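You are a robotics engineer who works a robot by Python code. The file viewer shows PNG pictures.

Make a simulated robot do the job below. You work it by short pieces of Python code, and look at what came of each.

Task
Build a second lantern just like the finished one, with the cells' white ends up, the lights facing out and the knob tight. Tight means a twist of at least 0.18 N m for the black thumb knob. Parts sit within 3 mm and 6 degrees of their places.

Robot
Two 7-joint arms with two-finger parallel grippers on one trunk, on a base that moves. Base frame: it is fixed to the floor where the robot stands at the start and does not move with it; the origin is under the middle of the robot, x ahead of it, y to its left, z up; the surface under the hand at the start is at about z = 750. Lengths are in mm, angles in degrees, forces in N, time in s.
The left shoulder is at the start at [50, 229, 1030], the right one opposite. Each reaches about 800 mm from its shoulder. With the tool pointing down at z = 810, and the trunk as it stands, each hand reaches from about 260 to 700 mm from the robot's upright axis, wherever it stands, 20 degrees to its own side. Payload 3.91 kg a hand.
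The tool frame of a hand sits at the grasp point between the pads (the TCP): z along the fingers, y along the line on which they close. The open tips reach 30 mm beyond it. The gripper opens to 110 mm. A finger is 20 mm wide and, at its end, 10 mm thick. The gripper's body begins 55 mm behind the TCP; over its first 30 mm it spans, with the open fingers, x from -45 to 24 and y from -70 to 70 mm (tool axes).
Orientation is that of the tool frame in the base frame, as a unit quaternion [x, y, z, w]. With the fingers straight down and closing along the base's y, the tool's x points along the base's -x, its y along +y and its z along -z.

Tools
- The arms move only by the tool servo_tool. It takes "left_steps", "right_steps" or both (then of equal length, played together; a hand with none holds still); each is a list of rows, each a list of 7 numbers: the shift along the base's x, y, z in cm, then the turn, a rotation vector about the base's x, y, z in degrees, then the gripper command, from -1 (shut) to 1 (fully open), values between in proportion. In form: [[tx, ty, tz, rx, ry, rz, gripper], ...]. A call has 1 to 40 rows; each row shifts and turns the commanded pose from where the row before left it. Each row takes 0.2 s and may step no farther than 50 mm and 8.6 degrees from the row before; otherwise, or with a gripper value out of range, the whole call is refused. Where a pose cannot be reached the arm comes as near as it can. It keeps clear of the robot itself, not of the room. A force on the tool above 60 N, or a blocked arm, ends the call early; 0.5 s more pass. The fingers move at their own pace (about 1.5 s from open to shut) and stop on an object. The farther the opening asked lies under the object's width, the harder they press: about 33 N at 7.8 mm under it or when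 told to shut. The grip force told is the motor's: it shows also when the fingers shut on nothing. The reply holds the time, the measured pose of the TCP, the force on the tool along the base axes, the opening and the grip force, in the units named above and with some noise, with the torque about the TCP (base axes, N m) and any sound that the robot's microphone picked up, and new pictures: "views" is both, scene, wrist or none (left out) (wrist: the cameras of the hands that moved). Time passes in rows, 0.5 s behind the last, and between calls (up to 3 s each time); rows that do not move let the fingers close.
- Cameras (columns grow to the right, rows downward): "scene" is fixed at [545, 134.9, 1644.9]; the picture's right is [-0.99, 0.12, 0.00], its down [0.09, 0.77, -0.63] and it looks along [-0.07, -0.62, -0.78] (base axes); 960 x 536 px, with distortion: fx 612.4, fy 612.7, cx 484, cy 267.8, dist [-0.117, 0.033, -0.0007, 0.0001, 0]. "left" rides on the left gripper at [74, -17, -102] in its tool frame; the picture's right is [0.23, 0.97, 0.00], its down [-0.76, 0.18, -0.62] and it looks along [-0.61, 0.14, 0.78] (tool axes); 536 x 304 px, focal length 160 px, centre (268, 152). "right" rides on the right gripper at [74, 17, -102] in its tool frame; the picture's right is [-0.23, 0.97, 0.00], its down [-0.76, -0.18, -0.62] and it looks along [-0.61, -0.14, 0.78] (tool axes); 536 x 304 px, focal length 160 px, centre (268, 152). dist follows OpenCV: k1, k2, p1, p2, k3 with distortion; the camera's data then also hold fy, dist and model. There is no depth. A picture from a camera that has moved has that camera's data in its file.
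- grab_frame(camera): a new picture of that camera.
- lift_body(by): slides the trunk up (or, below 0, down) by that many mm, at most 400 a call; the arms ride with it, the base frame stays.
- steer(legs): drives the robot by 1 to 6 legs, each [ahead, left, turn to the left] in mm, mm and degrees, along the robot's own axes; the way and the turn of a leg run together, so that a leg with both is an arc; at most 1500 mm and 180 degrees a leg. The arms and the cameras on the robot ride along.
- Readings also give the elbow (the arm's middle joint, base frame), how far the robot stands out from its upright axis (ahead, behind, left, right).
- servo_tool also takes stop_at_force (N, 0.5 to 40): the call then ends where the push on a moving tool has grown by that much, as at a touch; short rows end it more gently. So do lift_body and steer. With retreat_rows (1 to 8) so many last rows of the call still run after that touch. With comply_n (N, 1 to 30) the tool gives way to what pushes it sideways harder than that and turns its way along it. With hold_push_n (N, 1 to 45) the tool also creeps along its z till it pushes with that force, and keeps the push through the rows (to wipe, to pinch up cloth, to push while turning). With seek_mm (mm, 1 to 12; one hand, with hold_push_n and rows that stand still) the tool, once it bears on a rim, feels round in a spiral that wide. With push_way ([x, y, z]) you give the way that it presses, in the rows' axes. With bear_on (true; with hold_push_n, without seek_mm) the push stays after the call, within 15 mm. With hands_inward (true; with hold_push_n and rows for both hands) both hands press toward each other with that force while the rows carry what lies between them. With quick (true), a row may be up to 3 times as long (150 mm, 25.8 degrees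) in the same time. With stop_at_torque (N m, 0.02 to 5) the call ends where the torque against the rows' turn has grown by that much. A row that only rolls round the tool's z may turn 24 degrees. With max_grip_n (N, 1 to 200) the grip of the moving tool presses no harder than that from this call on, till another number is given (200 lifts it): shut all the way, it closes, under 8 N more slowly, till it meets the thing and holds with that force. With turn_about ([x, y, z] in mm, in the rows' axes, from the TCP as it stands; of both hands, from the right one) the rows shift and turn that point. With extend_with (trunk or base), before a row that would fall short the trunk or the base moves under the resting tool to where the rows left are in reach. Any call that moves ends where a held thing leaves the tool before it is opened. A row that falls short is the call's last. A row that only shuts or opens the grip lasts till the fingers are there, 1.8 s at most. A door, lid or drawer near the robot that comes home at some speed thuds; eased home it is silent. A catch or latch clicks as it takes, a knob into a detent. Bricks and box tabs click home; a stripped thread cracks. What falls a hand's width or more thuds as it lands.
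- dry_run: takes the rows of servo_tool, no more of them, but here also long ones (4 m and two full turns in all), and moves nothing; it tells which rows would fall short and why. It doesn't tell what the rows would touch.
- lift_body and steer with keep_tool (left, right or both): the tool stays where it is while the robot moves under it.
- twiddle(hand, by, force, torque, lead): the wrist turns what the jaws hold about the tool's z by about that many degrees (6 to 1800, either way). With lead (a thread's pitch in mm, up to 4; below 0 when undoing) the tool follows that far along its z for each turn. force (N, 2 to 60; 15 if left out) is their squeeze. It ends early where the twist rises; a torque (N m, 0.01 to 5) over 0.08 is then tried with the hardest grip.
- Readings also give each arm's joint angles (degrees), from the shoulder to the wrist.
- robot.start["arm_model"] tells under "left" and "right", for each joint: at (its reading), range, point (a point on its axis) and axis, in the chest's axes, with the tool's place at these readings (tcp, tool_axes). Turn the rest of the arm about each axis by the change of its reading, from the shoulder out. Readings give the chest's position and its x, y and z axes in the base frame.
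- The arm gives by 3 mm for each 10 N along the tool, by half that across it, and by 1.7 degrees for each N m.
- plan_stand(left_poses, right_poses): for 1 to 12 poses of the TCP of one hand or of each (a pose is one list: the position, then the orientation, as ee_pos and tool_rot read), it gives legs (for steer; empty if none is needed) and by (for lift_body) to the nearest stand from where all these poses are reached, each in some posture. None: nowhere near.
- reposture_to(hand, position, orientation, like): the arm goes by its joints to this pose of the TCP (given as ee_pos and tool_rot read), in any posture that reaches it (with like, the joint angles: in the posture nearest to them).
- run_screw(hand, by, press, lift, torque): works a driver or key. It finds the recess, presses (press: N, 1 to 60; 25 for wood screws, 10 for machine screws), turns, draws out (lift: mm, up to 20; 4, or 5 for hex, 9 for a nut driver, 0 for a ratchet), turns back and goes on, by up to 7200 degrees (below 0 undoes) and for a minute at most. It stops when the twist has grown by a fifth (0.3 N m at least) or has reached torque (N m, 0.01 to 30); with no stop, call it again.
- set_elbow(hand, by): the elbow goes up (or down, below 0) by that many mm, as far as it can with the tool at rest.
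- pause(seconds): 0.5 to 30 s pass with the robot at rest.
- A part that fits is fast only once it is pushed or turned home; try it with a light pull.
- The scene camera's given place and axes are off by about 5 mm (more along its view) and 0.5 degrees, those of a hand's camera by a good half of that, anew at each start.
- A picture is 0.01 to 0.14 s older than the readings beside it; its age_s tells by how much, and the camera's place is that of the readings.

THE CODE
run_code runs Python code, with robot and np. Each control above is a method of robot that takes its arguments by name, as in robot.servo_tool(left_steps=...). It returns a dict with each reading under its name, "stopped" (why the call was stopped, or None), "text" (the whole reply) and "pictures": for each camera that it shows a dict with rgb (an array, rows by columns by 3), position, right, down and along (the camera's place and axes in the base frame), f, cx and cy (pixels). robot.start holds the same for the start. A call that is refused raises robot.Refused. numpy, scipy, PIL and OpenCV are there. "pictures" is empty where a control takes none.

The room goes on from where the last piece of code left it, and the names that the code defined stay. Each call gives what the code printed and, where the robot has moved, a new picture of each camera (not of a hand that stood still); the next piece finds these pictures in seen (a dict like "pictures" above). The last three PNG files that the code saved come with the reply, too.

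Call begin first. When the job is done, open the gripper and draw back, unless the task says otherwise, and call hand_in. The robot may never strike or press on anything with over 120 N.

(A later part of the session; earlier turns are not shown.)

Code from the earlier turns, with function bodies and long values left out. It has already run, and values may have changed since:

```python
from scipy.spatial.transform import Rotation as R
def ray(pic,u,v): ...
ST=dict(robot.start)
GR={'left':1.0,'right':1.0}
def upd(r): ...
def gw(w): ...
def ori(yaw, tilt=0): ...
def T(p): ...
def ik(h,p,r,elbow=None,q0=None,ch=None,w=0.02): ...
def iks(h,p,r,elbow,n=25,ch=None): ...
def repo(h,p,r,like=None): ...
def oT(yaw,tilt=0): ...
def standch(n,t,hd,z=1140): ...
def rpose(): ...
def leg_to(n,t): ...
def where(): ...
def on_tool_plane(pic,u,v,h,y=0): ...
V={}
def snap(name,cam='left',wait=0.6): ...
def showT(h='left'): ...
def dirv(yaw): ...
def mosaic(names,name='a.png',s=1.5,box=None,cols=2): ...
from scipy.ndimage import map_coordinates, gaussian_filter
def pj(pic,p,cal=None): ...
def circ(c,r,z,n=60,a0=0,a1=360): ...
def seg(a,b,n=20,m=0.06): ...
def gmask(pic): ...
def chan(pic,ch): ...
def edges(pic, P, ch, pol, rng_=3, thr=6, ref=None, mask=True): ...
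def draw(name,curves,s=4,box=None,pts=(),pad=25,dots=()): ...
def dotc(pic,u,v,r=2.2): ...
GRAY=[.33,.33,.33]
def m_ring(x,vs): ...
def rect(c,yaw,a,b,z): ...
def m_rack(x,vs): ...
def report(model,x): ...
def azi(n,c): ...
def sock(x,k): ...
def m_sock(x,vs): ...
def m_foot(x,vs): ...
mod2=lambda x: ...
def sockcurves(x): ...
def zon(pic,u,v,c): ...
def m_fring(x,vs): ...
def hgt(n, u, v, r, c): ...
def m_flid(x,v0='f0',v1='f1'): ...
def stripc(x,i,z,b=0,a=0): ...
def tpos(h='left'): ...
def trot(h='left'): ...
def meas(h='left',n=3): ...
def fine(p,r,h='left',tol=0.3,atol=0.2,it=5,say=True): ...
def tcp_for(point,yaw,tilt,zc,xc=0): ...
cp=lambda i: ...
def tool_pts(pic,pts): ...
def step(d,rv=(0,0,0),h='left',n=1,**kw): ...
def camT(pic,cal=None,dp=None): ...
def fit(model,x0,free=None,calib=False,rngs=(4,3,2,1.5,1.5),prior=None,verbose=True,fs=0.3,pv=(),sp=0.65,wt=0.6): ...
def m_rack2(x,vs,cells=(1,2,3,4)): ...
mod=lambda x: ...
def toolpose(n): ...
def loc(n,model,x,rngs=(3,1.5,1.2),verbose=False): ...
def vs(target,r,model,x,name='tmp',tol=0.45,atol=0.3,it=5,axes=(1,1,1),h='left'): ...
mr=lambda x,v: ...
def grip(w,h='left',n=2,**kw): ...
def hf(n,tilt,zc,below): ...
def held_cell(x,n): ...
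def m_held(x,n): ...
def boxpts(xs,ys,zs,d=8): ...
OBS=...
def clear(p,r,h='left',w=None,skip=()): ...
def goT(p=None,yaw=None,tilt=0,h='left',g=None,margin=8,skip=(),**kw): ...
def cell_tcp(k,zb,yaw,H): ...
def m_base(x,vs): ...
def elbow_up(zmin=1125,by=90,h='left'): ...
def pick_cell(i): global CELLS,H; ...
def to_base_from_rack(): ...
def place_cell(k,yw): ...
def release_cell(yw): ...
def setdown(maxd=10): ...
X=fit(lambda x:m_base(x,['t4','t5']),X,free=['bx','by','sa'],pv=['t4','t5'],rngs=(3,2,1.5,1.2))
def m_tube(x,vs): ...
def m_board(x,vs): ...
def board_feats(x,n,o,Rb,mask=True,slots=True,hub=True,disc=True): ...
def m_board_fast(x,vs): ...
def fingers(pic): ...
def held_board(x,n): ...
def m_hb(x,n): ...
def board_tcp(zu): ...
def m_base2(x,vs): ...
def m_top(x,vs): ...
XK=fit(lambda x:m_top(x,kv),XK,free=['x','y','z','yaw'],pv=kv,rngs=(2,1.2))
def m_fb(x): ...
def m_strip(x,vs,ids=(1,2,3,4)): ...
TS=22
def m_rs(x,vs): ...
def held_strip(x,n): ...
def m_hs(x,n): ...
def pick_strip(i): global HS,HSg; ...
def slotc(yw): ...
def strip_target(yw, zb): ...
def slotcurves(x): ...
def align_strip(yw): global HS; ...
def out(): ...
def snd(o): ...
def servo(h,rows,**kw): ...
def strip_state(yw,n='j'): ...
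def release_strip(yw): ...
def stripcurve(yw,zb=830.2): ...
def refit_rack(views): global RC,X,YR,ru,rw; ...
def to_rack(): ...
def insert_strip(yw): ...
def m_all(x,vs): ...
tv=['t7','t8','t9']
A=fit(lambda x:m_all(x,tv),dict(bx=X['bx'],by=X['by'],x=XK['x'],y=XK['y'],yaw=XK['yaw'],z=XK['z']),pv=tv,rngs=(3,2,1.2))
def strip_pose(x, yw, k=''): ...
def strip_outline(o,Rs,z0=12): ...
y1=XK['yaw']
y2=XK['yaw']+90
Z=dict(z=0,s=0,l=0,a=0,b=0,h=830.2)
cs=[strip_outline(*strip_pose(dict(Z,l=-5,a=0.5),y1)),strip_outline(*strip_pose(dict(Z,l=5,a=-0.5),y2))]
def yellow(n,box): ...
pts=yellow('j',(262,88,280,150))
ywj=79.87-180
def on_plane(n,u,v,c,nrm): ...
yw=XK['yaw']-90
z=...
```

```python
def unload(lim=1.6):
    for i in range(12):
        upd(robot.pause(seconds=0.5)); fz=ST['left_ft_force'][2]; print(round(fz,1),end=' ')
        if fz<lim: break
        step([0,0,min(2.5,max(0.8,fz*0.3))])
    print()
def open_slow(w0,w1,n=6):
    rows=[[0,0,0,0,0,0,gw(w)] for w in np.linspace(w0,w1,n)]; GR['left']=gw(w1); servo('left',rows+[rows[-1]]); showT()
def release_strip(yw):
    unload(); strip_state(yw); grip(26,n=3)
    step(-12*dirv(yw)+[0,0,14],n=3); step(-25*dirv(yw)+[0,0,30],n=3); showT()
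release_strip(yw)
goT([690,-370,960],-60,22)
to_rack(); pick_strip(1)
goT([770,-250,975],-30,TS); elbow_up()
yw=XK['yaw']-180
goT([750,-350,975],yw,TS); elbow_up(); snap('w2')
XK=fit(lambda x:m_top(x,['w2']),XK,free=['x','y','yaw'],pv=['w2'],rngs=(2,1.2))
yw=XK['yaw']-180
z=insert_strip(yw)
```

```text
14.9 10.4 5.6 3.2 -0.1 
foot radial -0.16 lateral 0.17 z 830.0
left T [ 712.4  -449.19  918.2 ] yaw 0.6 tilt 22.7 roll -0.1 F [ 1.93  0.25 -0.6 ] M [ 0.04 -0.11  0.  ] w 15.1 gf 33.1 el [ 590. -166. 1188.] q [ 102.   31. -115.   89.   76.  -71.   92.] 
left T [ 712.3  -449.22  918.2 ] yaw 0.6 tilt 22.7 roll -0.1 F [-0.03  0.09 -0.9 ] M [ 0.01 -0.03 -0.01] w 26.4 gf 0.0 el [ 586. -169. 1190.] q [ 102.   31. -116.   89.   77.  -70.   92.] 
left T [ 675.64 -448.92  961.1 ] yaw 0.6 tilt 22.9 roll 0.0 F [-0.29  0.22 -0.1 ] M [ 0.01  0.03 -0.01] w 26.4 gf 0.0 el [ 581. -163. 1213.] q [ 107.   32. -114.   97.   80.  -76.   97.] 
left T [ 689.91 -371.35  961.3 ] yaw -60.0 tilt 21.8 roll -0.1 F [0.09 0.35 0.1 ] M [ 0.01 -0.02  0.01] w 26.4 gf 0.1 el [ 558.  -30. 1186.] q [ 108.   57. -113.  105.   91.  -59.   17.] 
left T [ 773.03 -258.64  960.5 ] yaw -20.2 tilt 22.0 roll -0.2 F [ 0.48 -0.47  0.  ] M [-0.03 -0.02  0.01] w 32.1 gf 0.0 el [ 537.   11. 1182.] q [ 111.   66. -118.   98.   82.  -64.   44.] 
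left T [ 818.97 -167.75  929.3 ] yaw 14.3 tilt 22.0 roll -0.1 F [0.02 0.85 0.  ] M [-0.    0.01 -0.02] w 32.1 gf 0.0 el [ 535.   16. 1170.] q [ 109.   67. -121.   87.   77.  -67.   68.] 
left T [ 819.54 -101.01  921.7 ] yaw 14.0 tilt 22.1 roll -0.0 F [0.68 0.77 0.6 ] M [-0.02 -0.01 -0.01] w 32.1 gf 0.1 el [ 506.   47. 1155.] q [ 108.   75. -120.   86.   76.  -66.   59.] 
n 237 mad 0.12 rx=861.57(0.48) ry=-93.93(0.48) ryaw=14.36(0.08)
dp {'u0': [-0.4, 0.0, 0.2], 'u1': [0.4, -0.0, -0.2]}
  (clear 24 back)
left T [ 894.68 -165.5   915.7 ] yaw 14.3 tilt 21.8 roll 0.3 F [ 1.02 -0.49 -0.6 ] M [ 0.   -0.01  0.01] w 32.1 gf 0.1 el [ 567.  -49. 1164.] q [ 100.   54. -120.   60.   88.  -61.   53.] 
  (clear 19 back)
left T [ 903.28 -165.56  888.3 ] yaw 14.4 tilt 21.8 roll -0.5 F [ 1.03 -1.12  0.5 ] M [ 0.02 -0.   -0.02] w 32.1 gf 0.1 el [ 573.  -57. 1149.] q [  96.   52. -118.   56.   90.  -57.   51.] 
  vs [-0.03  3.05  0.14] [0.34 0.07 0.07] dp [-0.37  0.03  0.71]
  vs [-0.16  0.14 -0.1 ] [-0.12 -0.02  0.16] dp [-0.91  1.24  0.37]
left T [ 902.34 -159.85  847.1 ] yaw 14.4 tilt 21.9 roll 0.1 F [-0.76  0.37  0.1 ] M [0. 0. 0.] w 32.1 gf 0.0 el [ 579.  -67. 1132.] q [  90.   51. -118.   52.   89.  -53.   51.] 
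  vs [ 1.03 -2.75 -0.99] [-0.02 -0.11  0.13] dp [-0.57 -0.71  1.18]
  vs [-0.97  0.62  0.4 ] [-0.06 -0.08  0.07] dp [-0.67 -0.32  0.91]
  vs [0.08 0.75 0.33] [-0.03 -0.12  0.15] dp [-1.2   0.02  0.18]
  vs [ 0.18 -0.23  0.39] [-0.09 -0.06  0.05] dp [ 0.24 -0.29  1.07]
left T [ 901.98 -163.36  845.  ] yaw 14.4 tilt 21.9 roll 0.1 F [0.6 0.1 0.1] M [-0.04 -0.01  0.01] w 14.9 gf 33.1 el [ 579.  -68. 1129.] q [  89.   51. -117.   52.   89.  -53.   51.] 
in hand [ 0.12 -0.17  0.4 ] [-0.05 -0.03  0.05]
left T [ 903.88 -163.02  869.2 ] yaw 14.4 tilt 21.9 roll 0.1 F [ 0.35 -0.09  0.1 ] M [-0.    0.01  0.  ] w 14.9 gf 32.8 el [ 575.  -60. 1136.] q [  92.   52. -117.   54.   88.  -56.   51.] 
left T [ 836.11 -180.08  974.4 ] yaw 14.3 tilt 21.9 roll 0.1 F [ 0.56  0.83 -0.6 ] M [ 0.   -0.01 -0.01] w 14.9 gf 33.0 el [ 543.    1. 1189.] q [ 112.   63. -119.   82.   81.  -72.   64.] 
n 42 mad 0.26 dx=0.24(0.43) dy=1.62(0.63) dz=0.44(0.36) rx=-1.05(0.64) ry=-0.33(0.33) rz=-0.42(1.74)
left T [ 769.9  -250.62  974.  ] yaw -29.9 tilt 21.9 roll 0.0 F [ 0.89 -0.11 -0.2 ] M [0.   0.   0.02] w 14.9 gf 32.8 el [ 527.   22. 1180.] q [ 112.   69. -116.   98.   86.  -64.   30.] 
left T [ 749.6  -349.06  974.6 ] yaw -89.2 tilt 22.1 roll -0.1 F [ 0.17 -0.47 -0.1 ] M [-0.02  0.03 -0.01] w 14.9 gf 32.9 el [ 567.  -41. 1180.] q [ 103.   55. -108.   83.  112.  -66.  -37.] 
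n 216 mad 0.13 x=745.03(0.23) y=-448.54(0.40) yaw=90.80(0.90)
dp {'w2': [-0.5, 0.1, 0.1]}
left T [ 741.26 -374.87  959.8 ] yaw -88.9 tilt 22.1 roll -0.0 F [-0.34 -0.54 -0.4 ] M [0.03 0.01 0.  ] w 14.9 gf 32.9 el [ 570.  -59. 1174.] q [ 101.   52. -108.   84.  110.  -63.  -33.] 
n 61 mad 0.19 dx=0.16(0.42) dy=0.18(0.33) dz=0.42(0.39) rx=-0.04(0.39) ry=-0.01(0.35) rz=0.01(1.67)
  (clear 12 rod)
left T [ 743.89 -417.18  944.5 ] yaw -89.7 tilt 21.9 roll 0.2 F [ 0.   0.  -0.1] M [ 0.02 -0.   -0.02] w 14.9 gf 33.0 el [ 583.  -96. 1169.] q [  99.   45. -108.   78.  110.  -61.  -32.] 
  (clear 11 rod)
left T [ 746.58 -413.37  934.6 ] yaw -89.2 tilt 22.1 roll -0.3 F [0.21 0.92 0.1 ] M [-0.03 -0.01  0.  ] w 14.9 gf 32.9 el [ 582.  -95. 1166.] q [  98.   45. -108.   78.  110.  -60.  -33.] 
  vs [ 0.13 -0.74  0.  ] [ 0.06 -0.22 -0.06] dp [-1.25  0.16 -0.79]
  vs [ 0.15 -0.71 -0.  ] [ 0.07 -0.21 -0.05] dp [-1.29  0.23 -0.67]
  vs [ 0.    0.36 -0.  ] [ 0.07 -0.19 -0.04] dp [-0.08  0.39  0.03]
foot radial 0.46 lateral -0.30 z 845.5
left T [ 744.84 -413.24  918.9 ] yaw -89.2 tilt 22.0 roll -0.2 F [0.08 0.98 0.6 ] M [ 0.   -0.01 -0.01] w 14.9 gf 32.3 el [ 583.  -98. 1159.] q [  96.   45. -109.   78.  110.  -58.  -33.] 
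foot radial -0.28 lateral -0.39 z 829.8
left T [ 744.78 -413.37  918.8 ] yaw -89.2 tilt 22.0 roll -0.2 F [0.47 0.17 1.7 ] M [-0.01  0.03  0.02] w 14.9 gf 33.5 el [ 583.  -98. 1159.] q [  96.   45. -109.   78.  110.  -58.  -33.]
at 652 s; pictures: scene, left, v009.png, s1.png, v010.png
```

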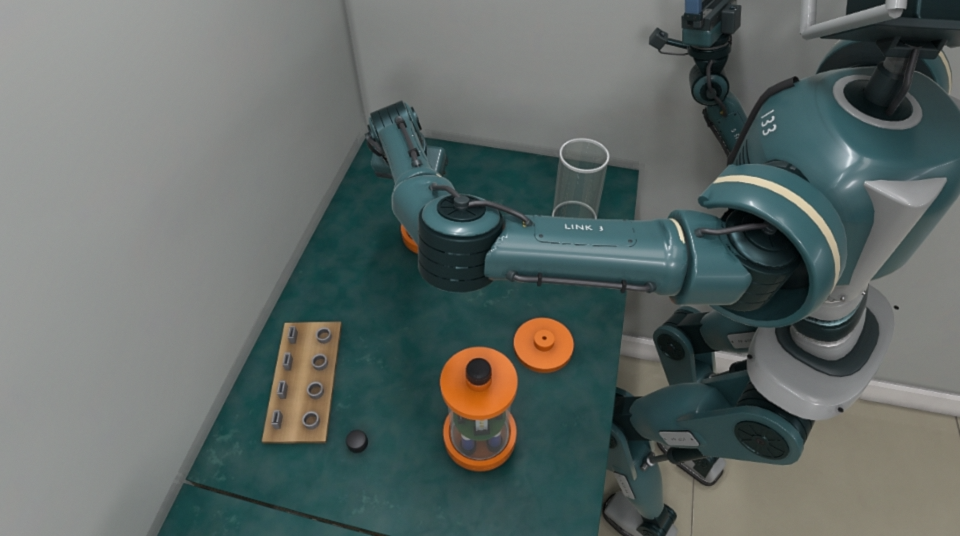

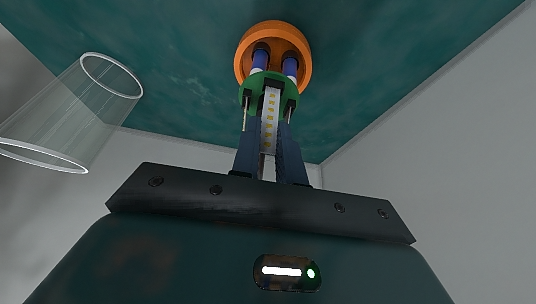

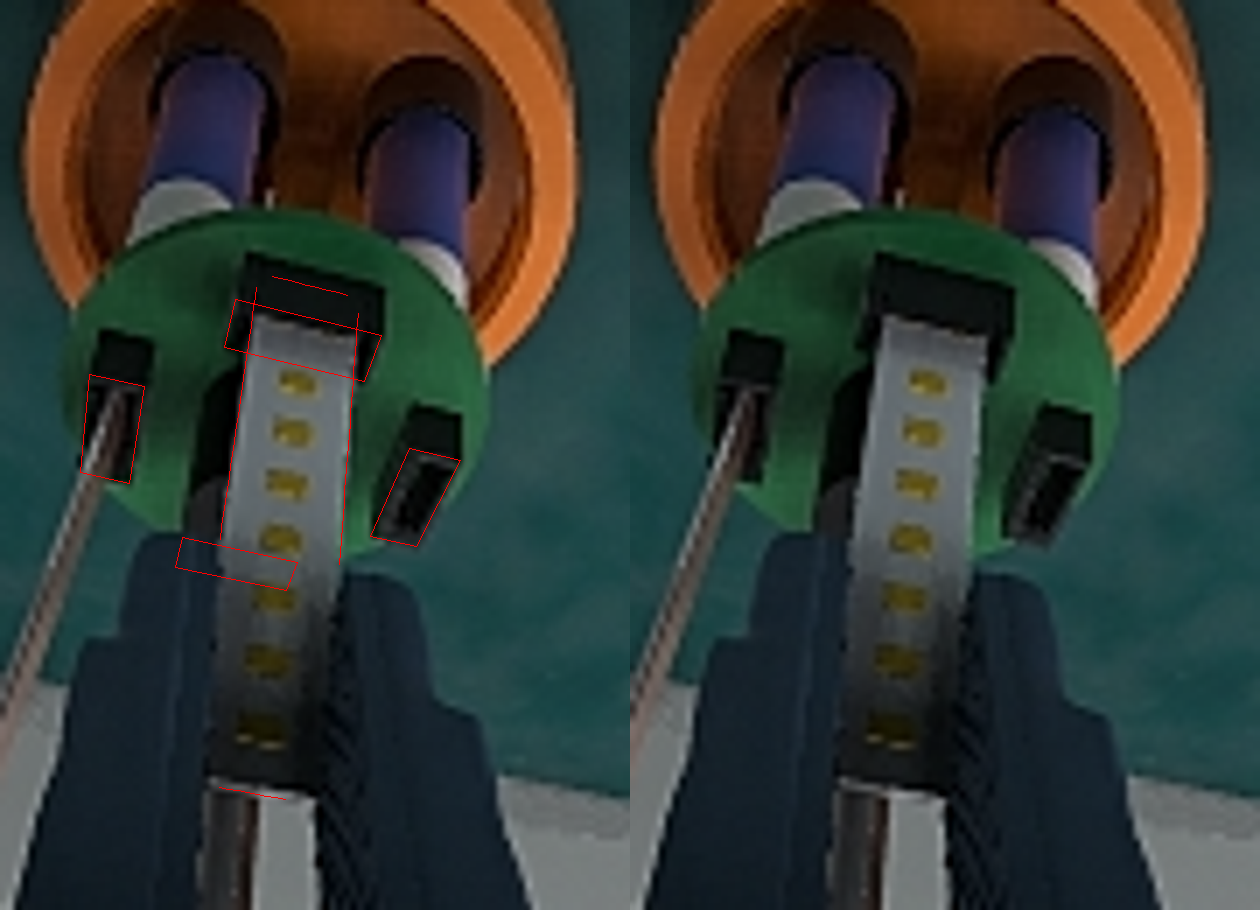

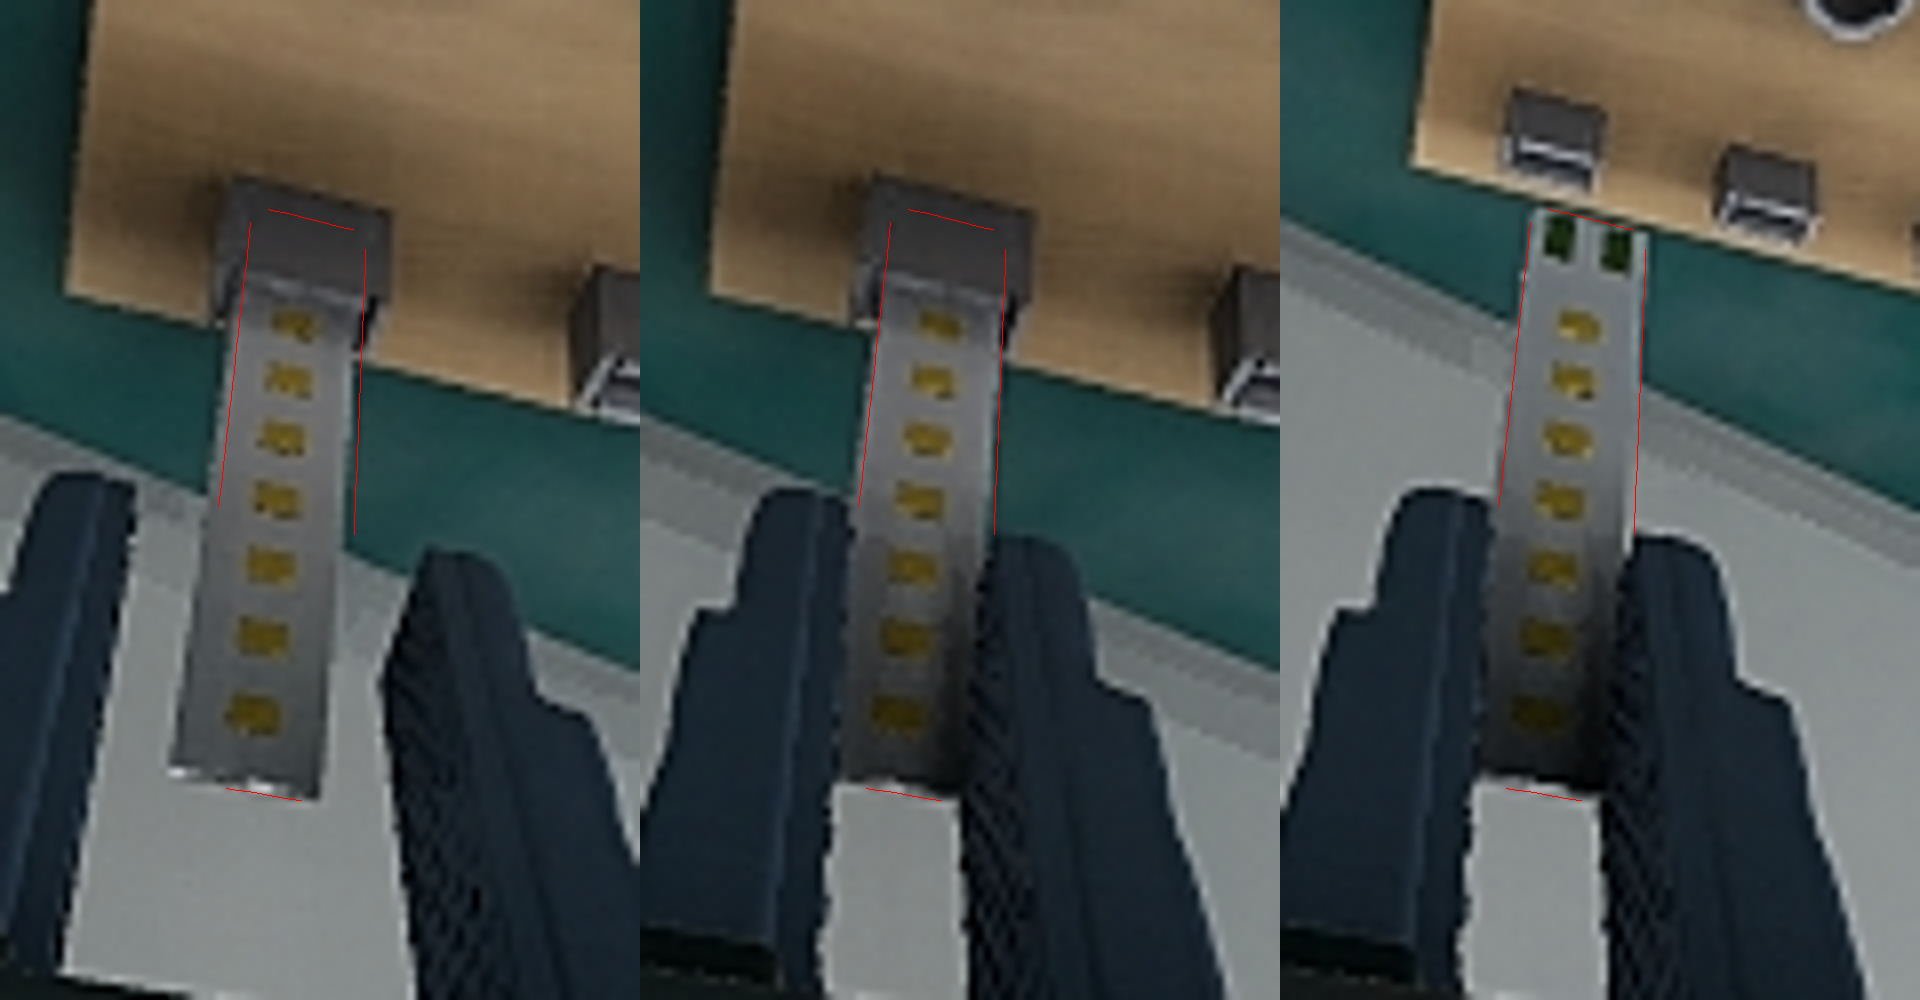

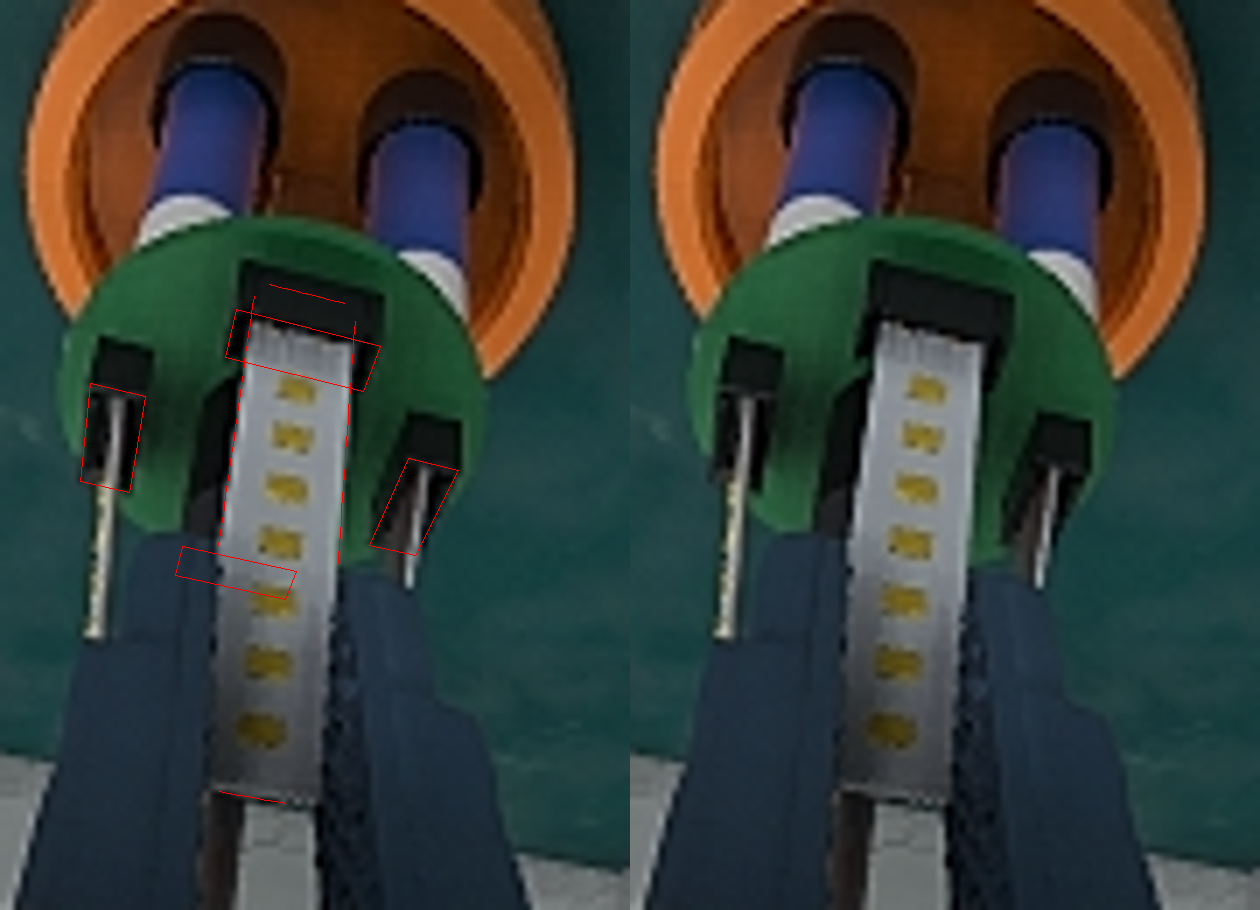

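```python
release_strip(yw)
goT([740,-350,985],-88,15,g=gw(100)); snap('x0')
goT([680,-390,995],-45,10); snap('x1')
goT([660,-449,985],1,15); snap('x2')
goT([690,-500,1000],45,5); snap('x3')
xv=['x0','x1','x2','x3']
for n in xv: loc(n,lambda x:m_top(x,[n]),XK)
YW=[XK['yaw']-90,XK['yaw'],XK['yaw']+90,XK['yaw']-180]
LE=[5.3,-5.3,5.3,0]
def cs_all(LE): return [strip_outline(*strip_pose(dict(Z,l=l,a=-l*0.09),y)) for y,l in zip(YW,LE)]
mosaic([draw(n,cs_all(LE),7,pad=14) for n in xv],out(),cols=2)
```

```text
2.1 -0.9 
foot radial -0.11 lateral 0.55 z 830.5
left T [ 746.14 -413.63  919.9 ] yaw -89.1 tilt 22.1 roll -0.1 F [ 0.6  0.1 -0.4] M [-0.01 -0.01 -0.01] w 14.9 gf 33.3 el [ 583.  -98. 1159.] q [  96.   45. -109.   77.  110.  -58.  -33.] 
left T [ 746.18 -413.73  920.  ] yaw -89.1 tilt 22.1 roll -0.1 F [-0.85 -0.3  -0.4 ] M [-0.01  0.01  0.03] w 26.4 gf 0.2 el [ 583.  -98. 1159.] q [  96.   45. -109.   77.  110.  -58.  -33.] 
left T [ 745.93 -378.22  965.6 ] yaw -89.1 tilt 22.1 roll -0.1 F [-0.    0.32  0.1 ] M [ 0.01 -0.04 -0.01] w 26.4 gf 0.0 el [ 573.  -64. 1174.] q [ 101.   51. -107.   82.  110.  -64.  -34.] 
left T [ 741.66 -349.41  982.7 ] yaw -87.9 tilt 14.8 roll -0.1 F [0.56 0.51 0.3 ] M [-0.03  0.03 -0.02] w 100.3 gf 0.0 el [ 571.  -54. 1194.] q [ 107.   52. -110.   84.  108.  -71.  -31.] 
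left T [ 678.23 -389.74  995.6 ] yaw -45.0 tilt 10.0 roll -0.1 F [0.16 0.16 0.7 ] M [-0.05  0.02  0.03] w 100.3 gf 0.0 el [ 566.  -82. 1235.] q [ 116.   46. -118.   99.  101.  -71.   33.] 
left T [ 660.56 -448.8   983.6 ] yaw 1.2 tilt 15.2 roll 0.1 F [-0.32 -0.    0.1 ] M [-0.   -0.02 -0.02] w 100.3 gf 0.1 el [ 572. -164. 1251.] q [ 116.   30. -120.   96.   96.  -72.   92.] 
left T [ 687.01 -500.14 1001.  ] yaw 45.1 tilt 5.0 roll 0.3 F [-0.16 -0.16  0.  ] M [ 0.02 -0.    0.03] w 100.3 gf 0.1 el [ 570. -234. 1232.] q [ 110.   18. -116.   66.  111.  -83.  117.]
at 666 s; pictures: scene, left, v011.png, v012.png
```

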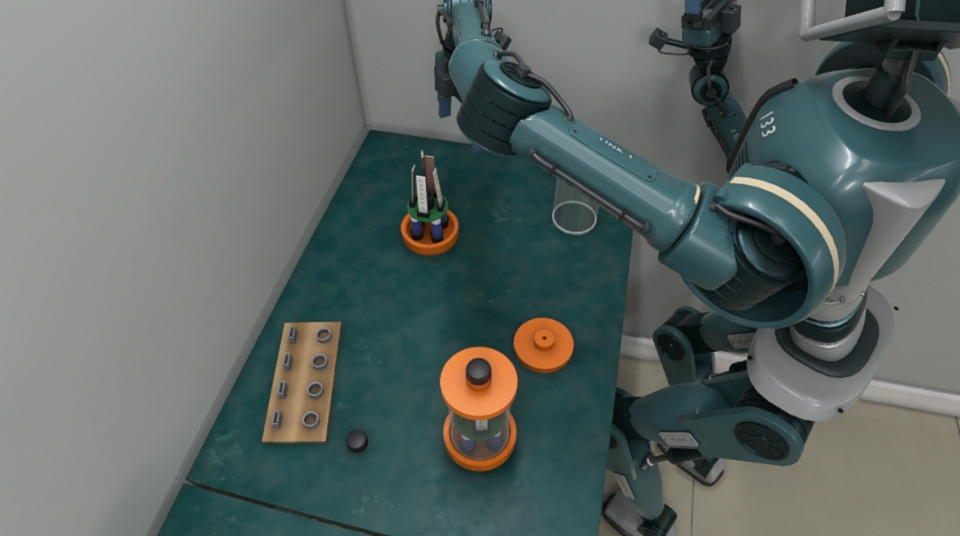

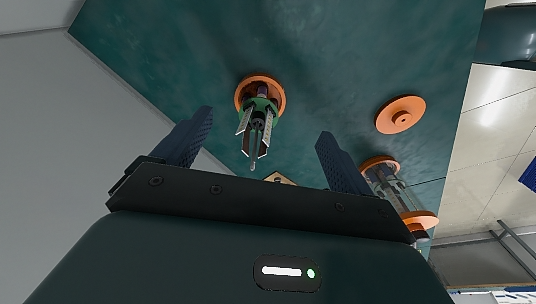

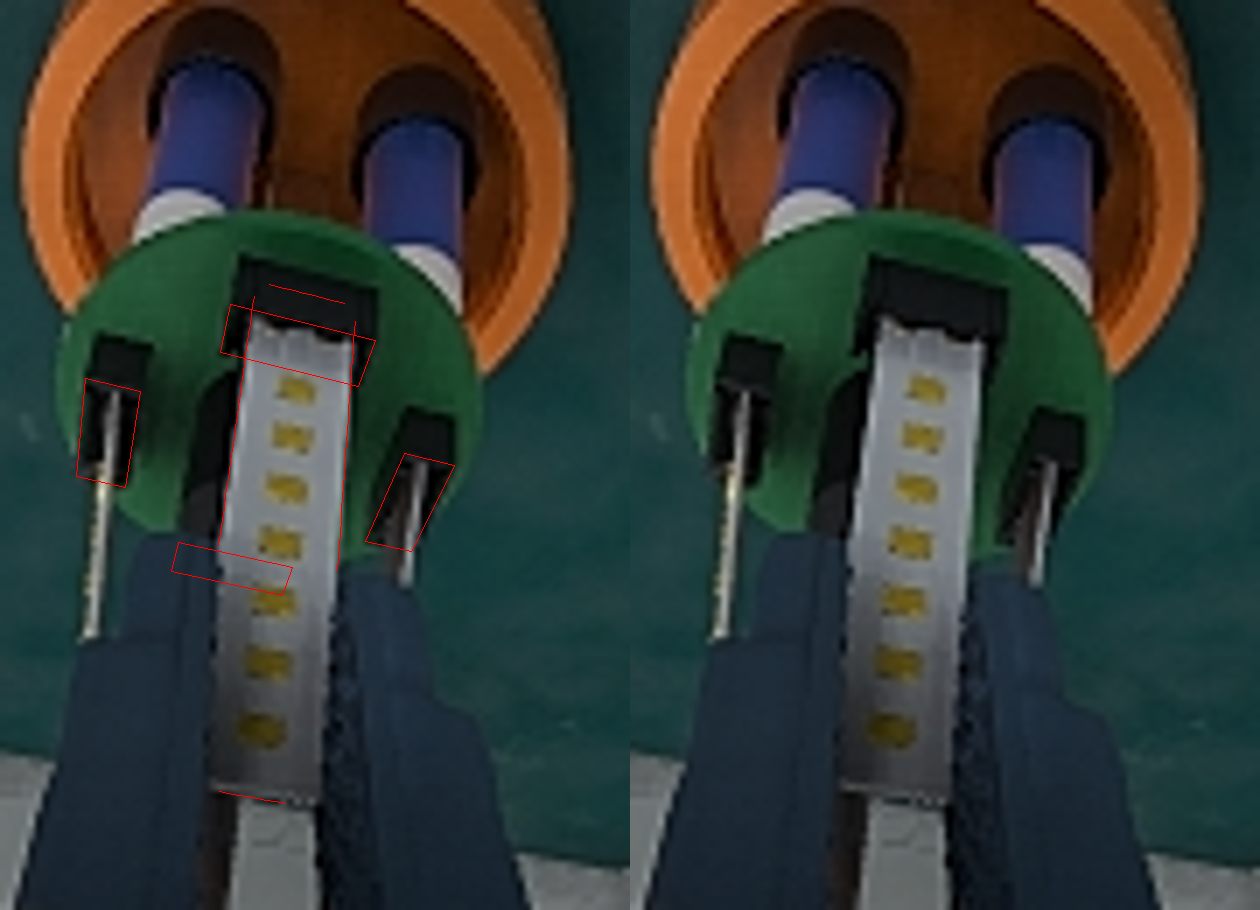

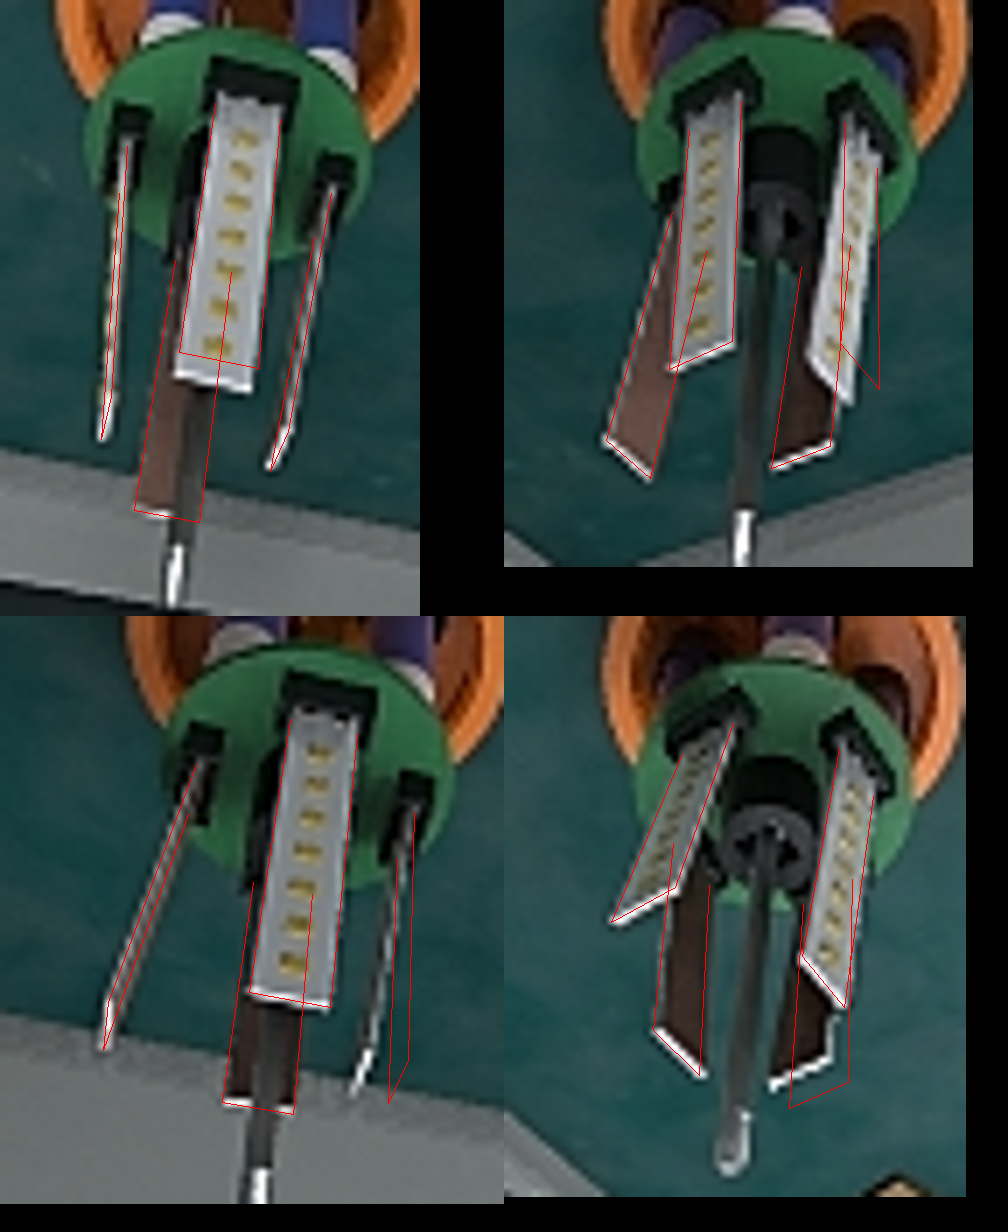

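```python
def in_tool(n,u,v,x=10):
    p,r=toolpose(n); o,d=ray(camT(V[n]),u,v); o=r.inv().apply(o-p); d=r.inv().apply(d); return o+d*(x-o[0])/d[0]
for nm,(a,b) in dict(tipin=(590,243),tipout=(650,270),stepin=(680,372),stepout=(725,392),mid=(762,480),low=(820,628),Ltipin=(258,172),Ltipout=(176,175),Lstepin=(148,265),Lstepout=(102,268),Llow=(0,505)).items():
    print(nm,in_tool('e1',210+a/7-.5,90+b/7-.5))
def m_lean(x,vs,ids=range(4)):
    out=[]
    for k in ids:
        o,Rs=strip_pose(x,YW[k],str(k)); W=lambda P:o+Rs.apply(P)
        for n in vs:
            cam=Rs.inv().apply(camT(V[n])['position']-o); front=cam[0]<0; face=abs(cam[0])/np.hypot(cam[0],cam[1])
            sx=1 if front else -1
            # both edges of the bright top face, and the side edges when the white front is seen
            out.append(([n] if face>0.5 else [],W(seg([sx*.8,-8,90],[sx*.8,8,90],8,.15)),W(seg([0,-8,89],[0,8,89],8,.15)),GRAY,1,25))
            for s in (-1,1):
                ex=0.8*(1 if s*cam[1]>8 else -1)*sx
                out.append(([n] if (front and face>0.5) else [],W(seg([ex,s*8,20],[ex,s*8,88],14)),W(seg([0,0,20],[0,0,88],14)),GRAY,1,25))
            ny=8*np.sign(cam[1])
            for s in (-1,1):
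                out.append(([n] if face<0.3 else [],W(seg([s*1.1,ny,20],[s*1.1,ny,88],14)),W(seg([0,ny,20],[0,ny,88],14)),GRAY,1,20))
    return out
def fit_leans(vs,LE,**kw):
    x0={}
    for k in range(4): x0.update({'z%d'%k:0,'s%d'%k:0,'l%d'%k:LE[k],'a%d'%k:-0.09*LE[k],'b%d'%k:0,'h%d'%k:830.2})
    pr={}
    for k in range(4): pr.update({'a%d'%k:0.5,'b%d'%k:0.7,'z%d'%k:3,'s%d'%k:1.5,'h%d'%k:0.5})
    x=fit(lambda x:m_lean(x,vs),x0,prior=pr,rngs=(2,1.3),verbose=False)
    for k in range(4):
        o,Rs=strip_pose(x,YW[k],str(k)); c=o+Rs.apply([0,0,45])-slotc(YW[k]); t=o+Rs.apply([0,0,90])-slotc(YW[k])
        print(k,'yaw %.0f lean %.1f side %.1f twist %.1f foot %.1f %.1f z %.1f | middle in %.1f top in %.1f lat %.1f'%(YW[k],x['l%d'%k],x['s%d'%k],x['z%d'%k],x['a%d'%k],x['b%d'%k],x['h%d'%k],c@dirv(YW[k]),t@dirv(YW[k]),t@dirv(YW[k]+90)))
    mosaic([draw(n,[strip_outline(*strip_pose(x,YW[k],str(k))) for k in range(4)],6,pad=14) for n in vs],out(),cols=4)
    return x
XL=fit_leans(xv,[5.3,-5.3,5.3,5.3])
```

```text
tipin [10.   22.71 30.18]
tipout [10.   30.39 26.18]
stepin [10.   29.82  3.03]
stepout [10.   34.76  0.73]
mid [ 10.    35.21 -14.34]
low [ 10.    35.37 -34.3 ]
Ltipin [ 10.   -21.45  30.08]
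Ltipout [ 10.   -30.91  24.64]
Lstepin [ 10.   -30.41   3.15]
Lstepout [ 10.   -34.74   0.79]
Llow [ 10.   -34.87 -35.97]
0 yaw 1 lean 5.4 side 0.1 twist 1.4 foot -0.6 0.1 z 830.7 | middle in 3.6 top in 7.8 lat 0.1
1 yaw 91 lean -5.4 side -0.2 twist -1.1 foot 0.7 0.2 z 830.6 | middle in -3.5 top in -7.7 lat 0.7
2 yaw 181 lean 5.3 side -0.2 twist 0.8 foot -0.4 0.0 z 830.3 | middle in 3.7 top in 7.9 lat 0.4
3 yaw -89 lean 5.3 side -0.2 twist -0.5 foot -0.6 0.2 z 830.3 | middle in 3.6 top in 7.8 lat 0.4
at 666 s; pictures: v013.png
```

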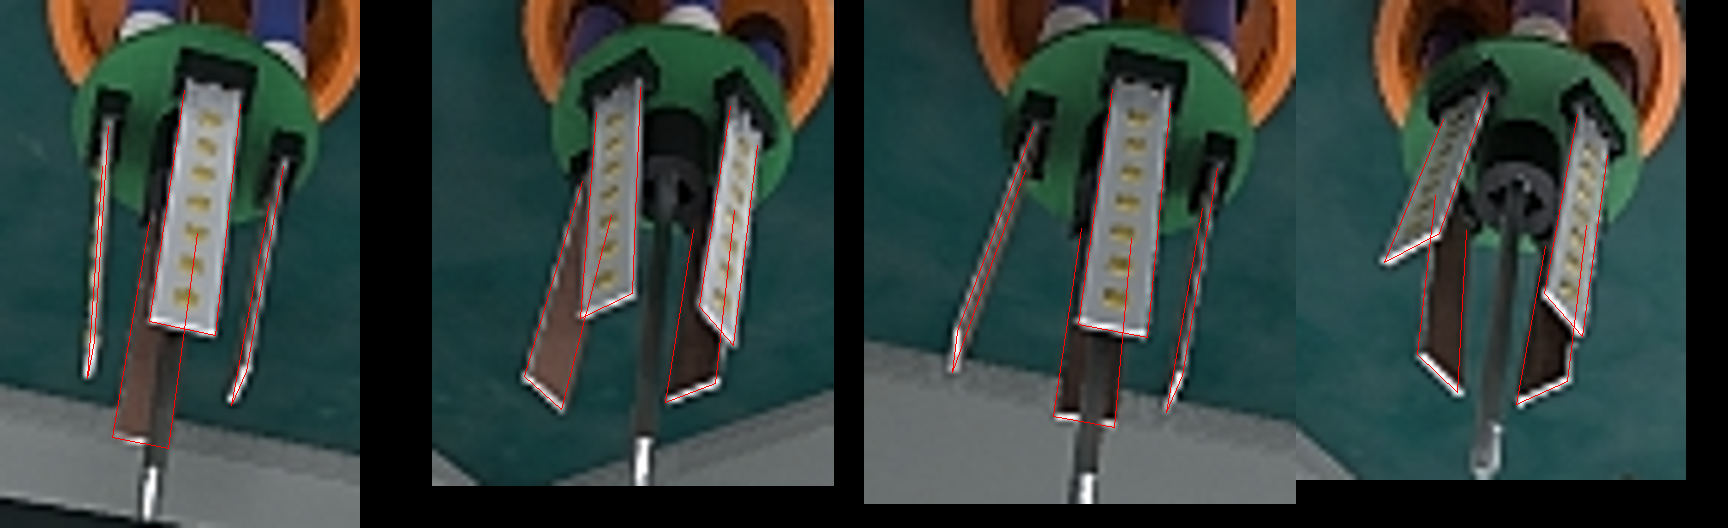

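```python
def m_topS(x,vs): return m_board(x,vs)+m_base2(X,vs)
def top_measure(n,k):
    # radial place of the strip's top edge, from the picture
    loc(n,lambda x:m_topS(x,[n]),XK)
    best=None
    I=chan(V[n],GRAY)
    rs=np.arange(-11,11,0.1); pr=[]
    for r in rs:
        P=slotc(YW[k])+r*dirv(YW[k])+np.outer(np.linspace(-4.5,4.5,9),dirv(YW[k]+90))+[0,0,920.3]; uv=pj(V[n],P)
        pr.append(map_coordinates(I,[uv[:,1],uv[:,0]],order=1).mean())
    return rs,np.array(pr)
def approach_strip(k,ty):
    o,Rs=strip_pose(XL,YW[k],str(k)); g=o+Rs.apply([0,0,82]); 
    c=np.array([g[0],g[1],935.])-(4 if XL['l%d'%k]>0 else 0)*dirv(YW[k])
    goT(c+[0,0,70],ty,0,g=gw(25),skip=('rod',))
    goT(c+[0,0,26],ty,0,skip=('rod',),step=12)
    vs(c+[0,0,26],ori(ty,0),m_topS,XK,'y0',tol=1.0,atol=0.5,it=3,axes=(1,1,0))
    step([0,0,935-toolpose('y0')[0][2]],n=8,stop_at_force=3); assert not ST['stopped']
    p,r=vs(c,ori(ty,0),m_topS,XK,'y1',tol=0.8,atol=0.4,it=4,axes=np.array([1,1,0])); showT()
    return c
def look_strip(n,k):
    rs,pr=top_measure(n,k); i=np.argmax(pr); print('top bright at %.1f (%.0f)'%(rs[i],pr[i]),np.round(pr[::10]))
    up=strip_outline(*strip_pose(Z,YW[k]))
    mosaic([draw(n,[up]+slotcurves(XK),8,(225,55,315,150)),draw(n,[],8,(225,55,315,150))],out())
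    return rs[i]
goT([700,-470,1010],10,3)
c=approach_strip(0,YW[0]); look_strip('y1',0)
```

```text
left T [ 702.43 -469.42 1009.4 ] yaw 10.1 tilt 3.1 roll 0.0 F [ 0.6  -0.21 -0.2 ] M [ 0.   -0.03  0.  ] w 100.3 gf 0.0 el [ 576. -197. 1232.] q [ 111.   25. -115.   72.  110.  -82.   81.] 
left T [ 721.16 -449.09 1007.1 ] yaw 0.8 tilt -0.2 roll 0.1 F [-0.08 -0.67  0.1 ] M [ 0.01 -0.01  0.02] w 24.9 gf 0.1 el [ 582. -184. 1219.] q [ 108.   27. -113.   67.  111.  -84.   66.] 
left T [ 719.28 -450.38  957.8 ] yaw 0.8 tilt -0.2 roll 0.1 F [ 0.07 -0.19  0.7 ] M [0.03 0.   0.02] w 24.9 gf 0.1 el [ 585. -188. 1204.] q [ 105.   27. -115.   68.  109.  -78.   67.] 
  vs [1.21 2.29 0.  ] [-0.02 -0.2   0.02] dp [-0.2   0.38 -0.05]
  vs [-0.24 -0.42  0.  ] [ 0.08 -0.17  0.04] dp [-0.8   0.26 -0.55]
  vs [-0.31  0.91 -0.  ] [-0.03 -0.14  0.04] dp [-0.65  1.33 -0.69]
  vs [ 0.18 -1.3  -0.  ] [ 0.08 -0.04 -0.04] dp [-0.16  1.28  0.04]
  vs [-1.03 -0.31 -0.  ] [-0.04 -0.09  0.  ] dp [-0.06  0.23 -0.09]
  vs [-0.15  0.07 -0.  ] [-0.08 -0.11 -0.02] dp [-1.   -0.61 -0.12]
left T [ 721.8  -447.91  934.7 ] yaw 0.8 tilt -0.2 roll 0.1 F [ 0.13 -0.06 -0.6 ] M [-0.02  0.   -0.02] w 24.9 gf 0.0 el [ 585. -187. 1191.] q [ 102.   28. -115.   68.  108.  -76.   67.] 
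top bright at -7.4 (84) [74. 73. 77. 83. 83. 72. 70. 66. 74. 73. 70. 59. 56. 51. 52. 59. 57. 58.
 69. 58. 40. 39.]
at 677 s; pictures: scene, left, v014.png
```

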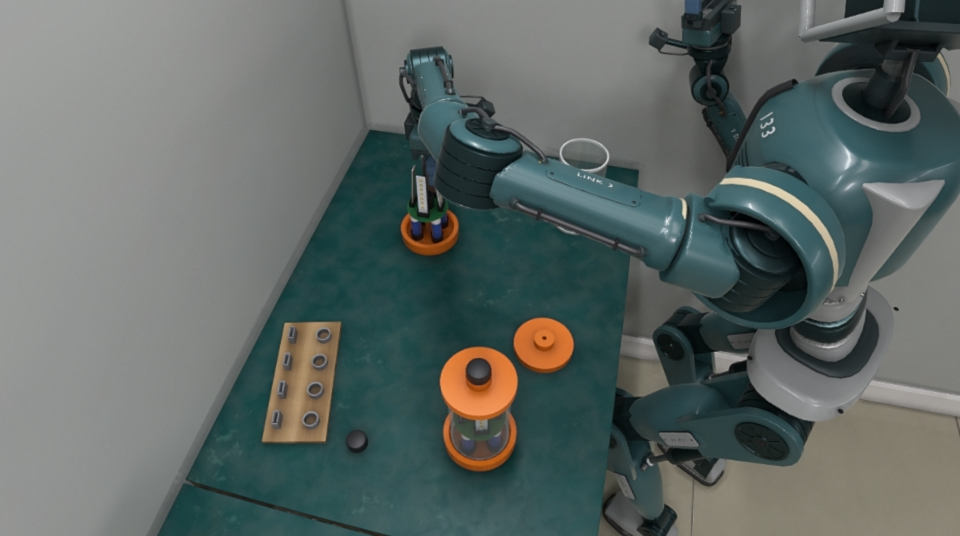

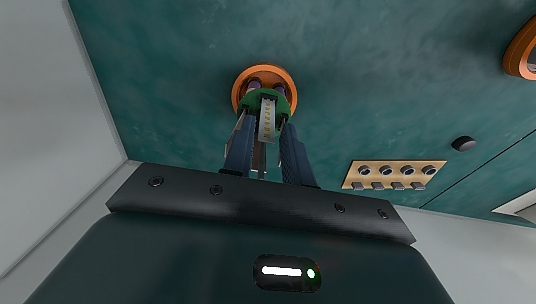

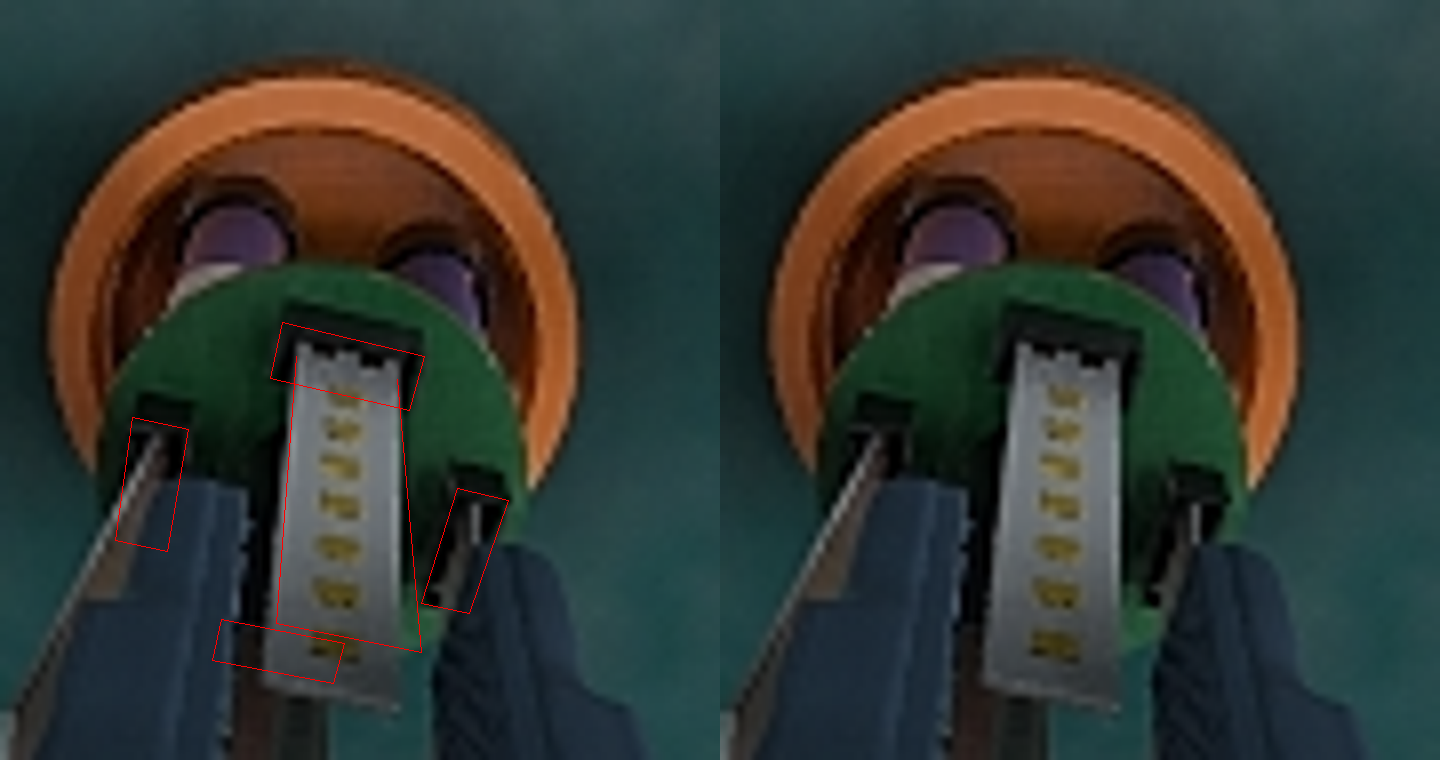

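```python
def led_lean(n,k,guess):
    # match the row of lights: lean (deg) and foot offset (mm)
    im=V[n]['rgb'].astype(float); Yl=((im[...,0]+im[...,1])/2-im[...,2])/(im.sum(2)/3+15)
    best=[]
    gy,gz=np.meshgrid([-1.5,0,1.5],[-1,0,1]); 
    for l in np.arange(guess-3,guess+3.01,0.05):
        for a in np.arange(-1.2,1.21,0.15):
            o,Rs=strip_pose(dict(Z,l=l,a=a),YW[k])
            P=np.array([[-1.3,y,23+10*i+z] for i in range(7) for y,z in zip(gy.ravel(),gz.ravel())]); uv=pj(V[n],o+Rs.apply(P))
            best.append((map_coordinates(Yl,[uv[:,1],uv[:,0]],order=1).mean(),l,a))
    s,l,a=max(best); top=a+90*np.sin(np.radians(l)); print('  leds: lean %.2f foot %.2f top in %.2f (score %.2f)'%(l,a,top,s)); return l,a,top
led_lean('y1',0,5.3)
grip(19,n=2); grip(0,n=4,max_grip_n=10)
snap('y2'); loc('y2',lambda x:m_topS(x,['y2']),XK); l,a,top=led_lean('y2',0,5.3)
def swing(k,dl,n=6,twist=0):
    # change the lean by dl about the slot's middle
    ax=dirv(YW[k]+90)*dl+np.array([0,0,twist]); piv=slotc(YW[k])+[0,0,836]; p=tpos()
    d=R.from_rotvec(np.radians(ax)).apply(p-piv)-(p-piv); step(d,ax,n=n); showT()
swing(0,-5.3)
snap('y3'); loc('y3',lambda x:m_topS(x,['y3']),XK); l,a,top=led_lean('y3',0,0); look_strip('y3',0)
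```

```text
leds: lean 5.25 foot -0.45 top in 7.79 (score 0.43)
left T [ 721.77 -447.81  934.7 ] yaw 0.8 tilt -0.2 roll 0.1 F [ 0.6  0.1 -0.3] M [ 0.03 -0.02  0.02] w 19.1 gf 0.1 el [ 585. -187. 1191.] q [ 102.   28. -115.   68.  108.  -76.   67.] 
left T [ 721.8  -447.91  934.7 ] yaw 0.8 tilt -0.1 roll 0.1 F [ 0.44 -0.06 -0.4 ] M [ 0.06 -0.01 -0.01] w 15.7 gf 8.5 el [ 585. -187. 1191.] q [ 102.   28. -115.   68.  108.  -76.   67.] 
  leds: lean 5.10 foot -0.45 top in 7.55 (score 0.42)
left T [ 712.66 -449.62  935.7 ] yaw 0.8 tilt 5.5 roll -0.0 F [-0.08  0.82 -0.1 ] M [0.01 0.   0.  ] w 15.7 gf 8.5 el [ 586. -177. 1201.] q [ 104.   29. -117.   76.  102.  -73.   74.] 
  leds: lean -0.40 foot -0.30 top in -0.93 (score 0.42)
top bright at 1.9 (55) [51. 48. 38. 33. 31. 31. 34. 33. 32. 35. 39. 41. 49. 55. 53. 53. 53. 53.
 53. 53. 54. 53.]
at 683 s; pictures: scene, left, v015.png
```

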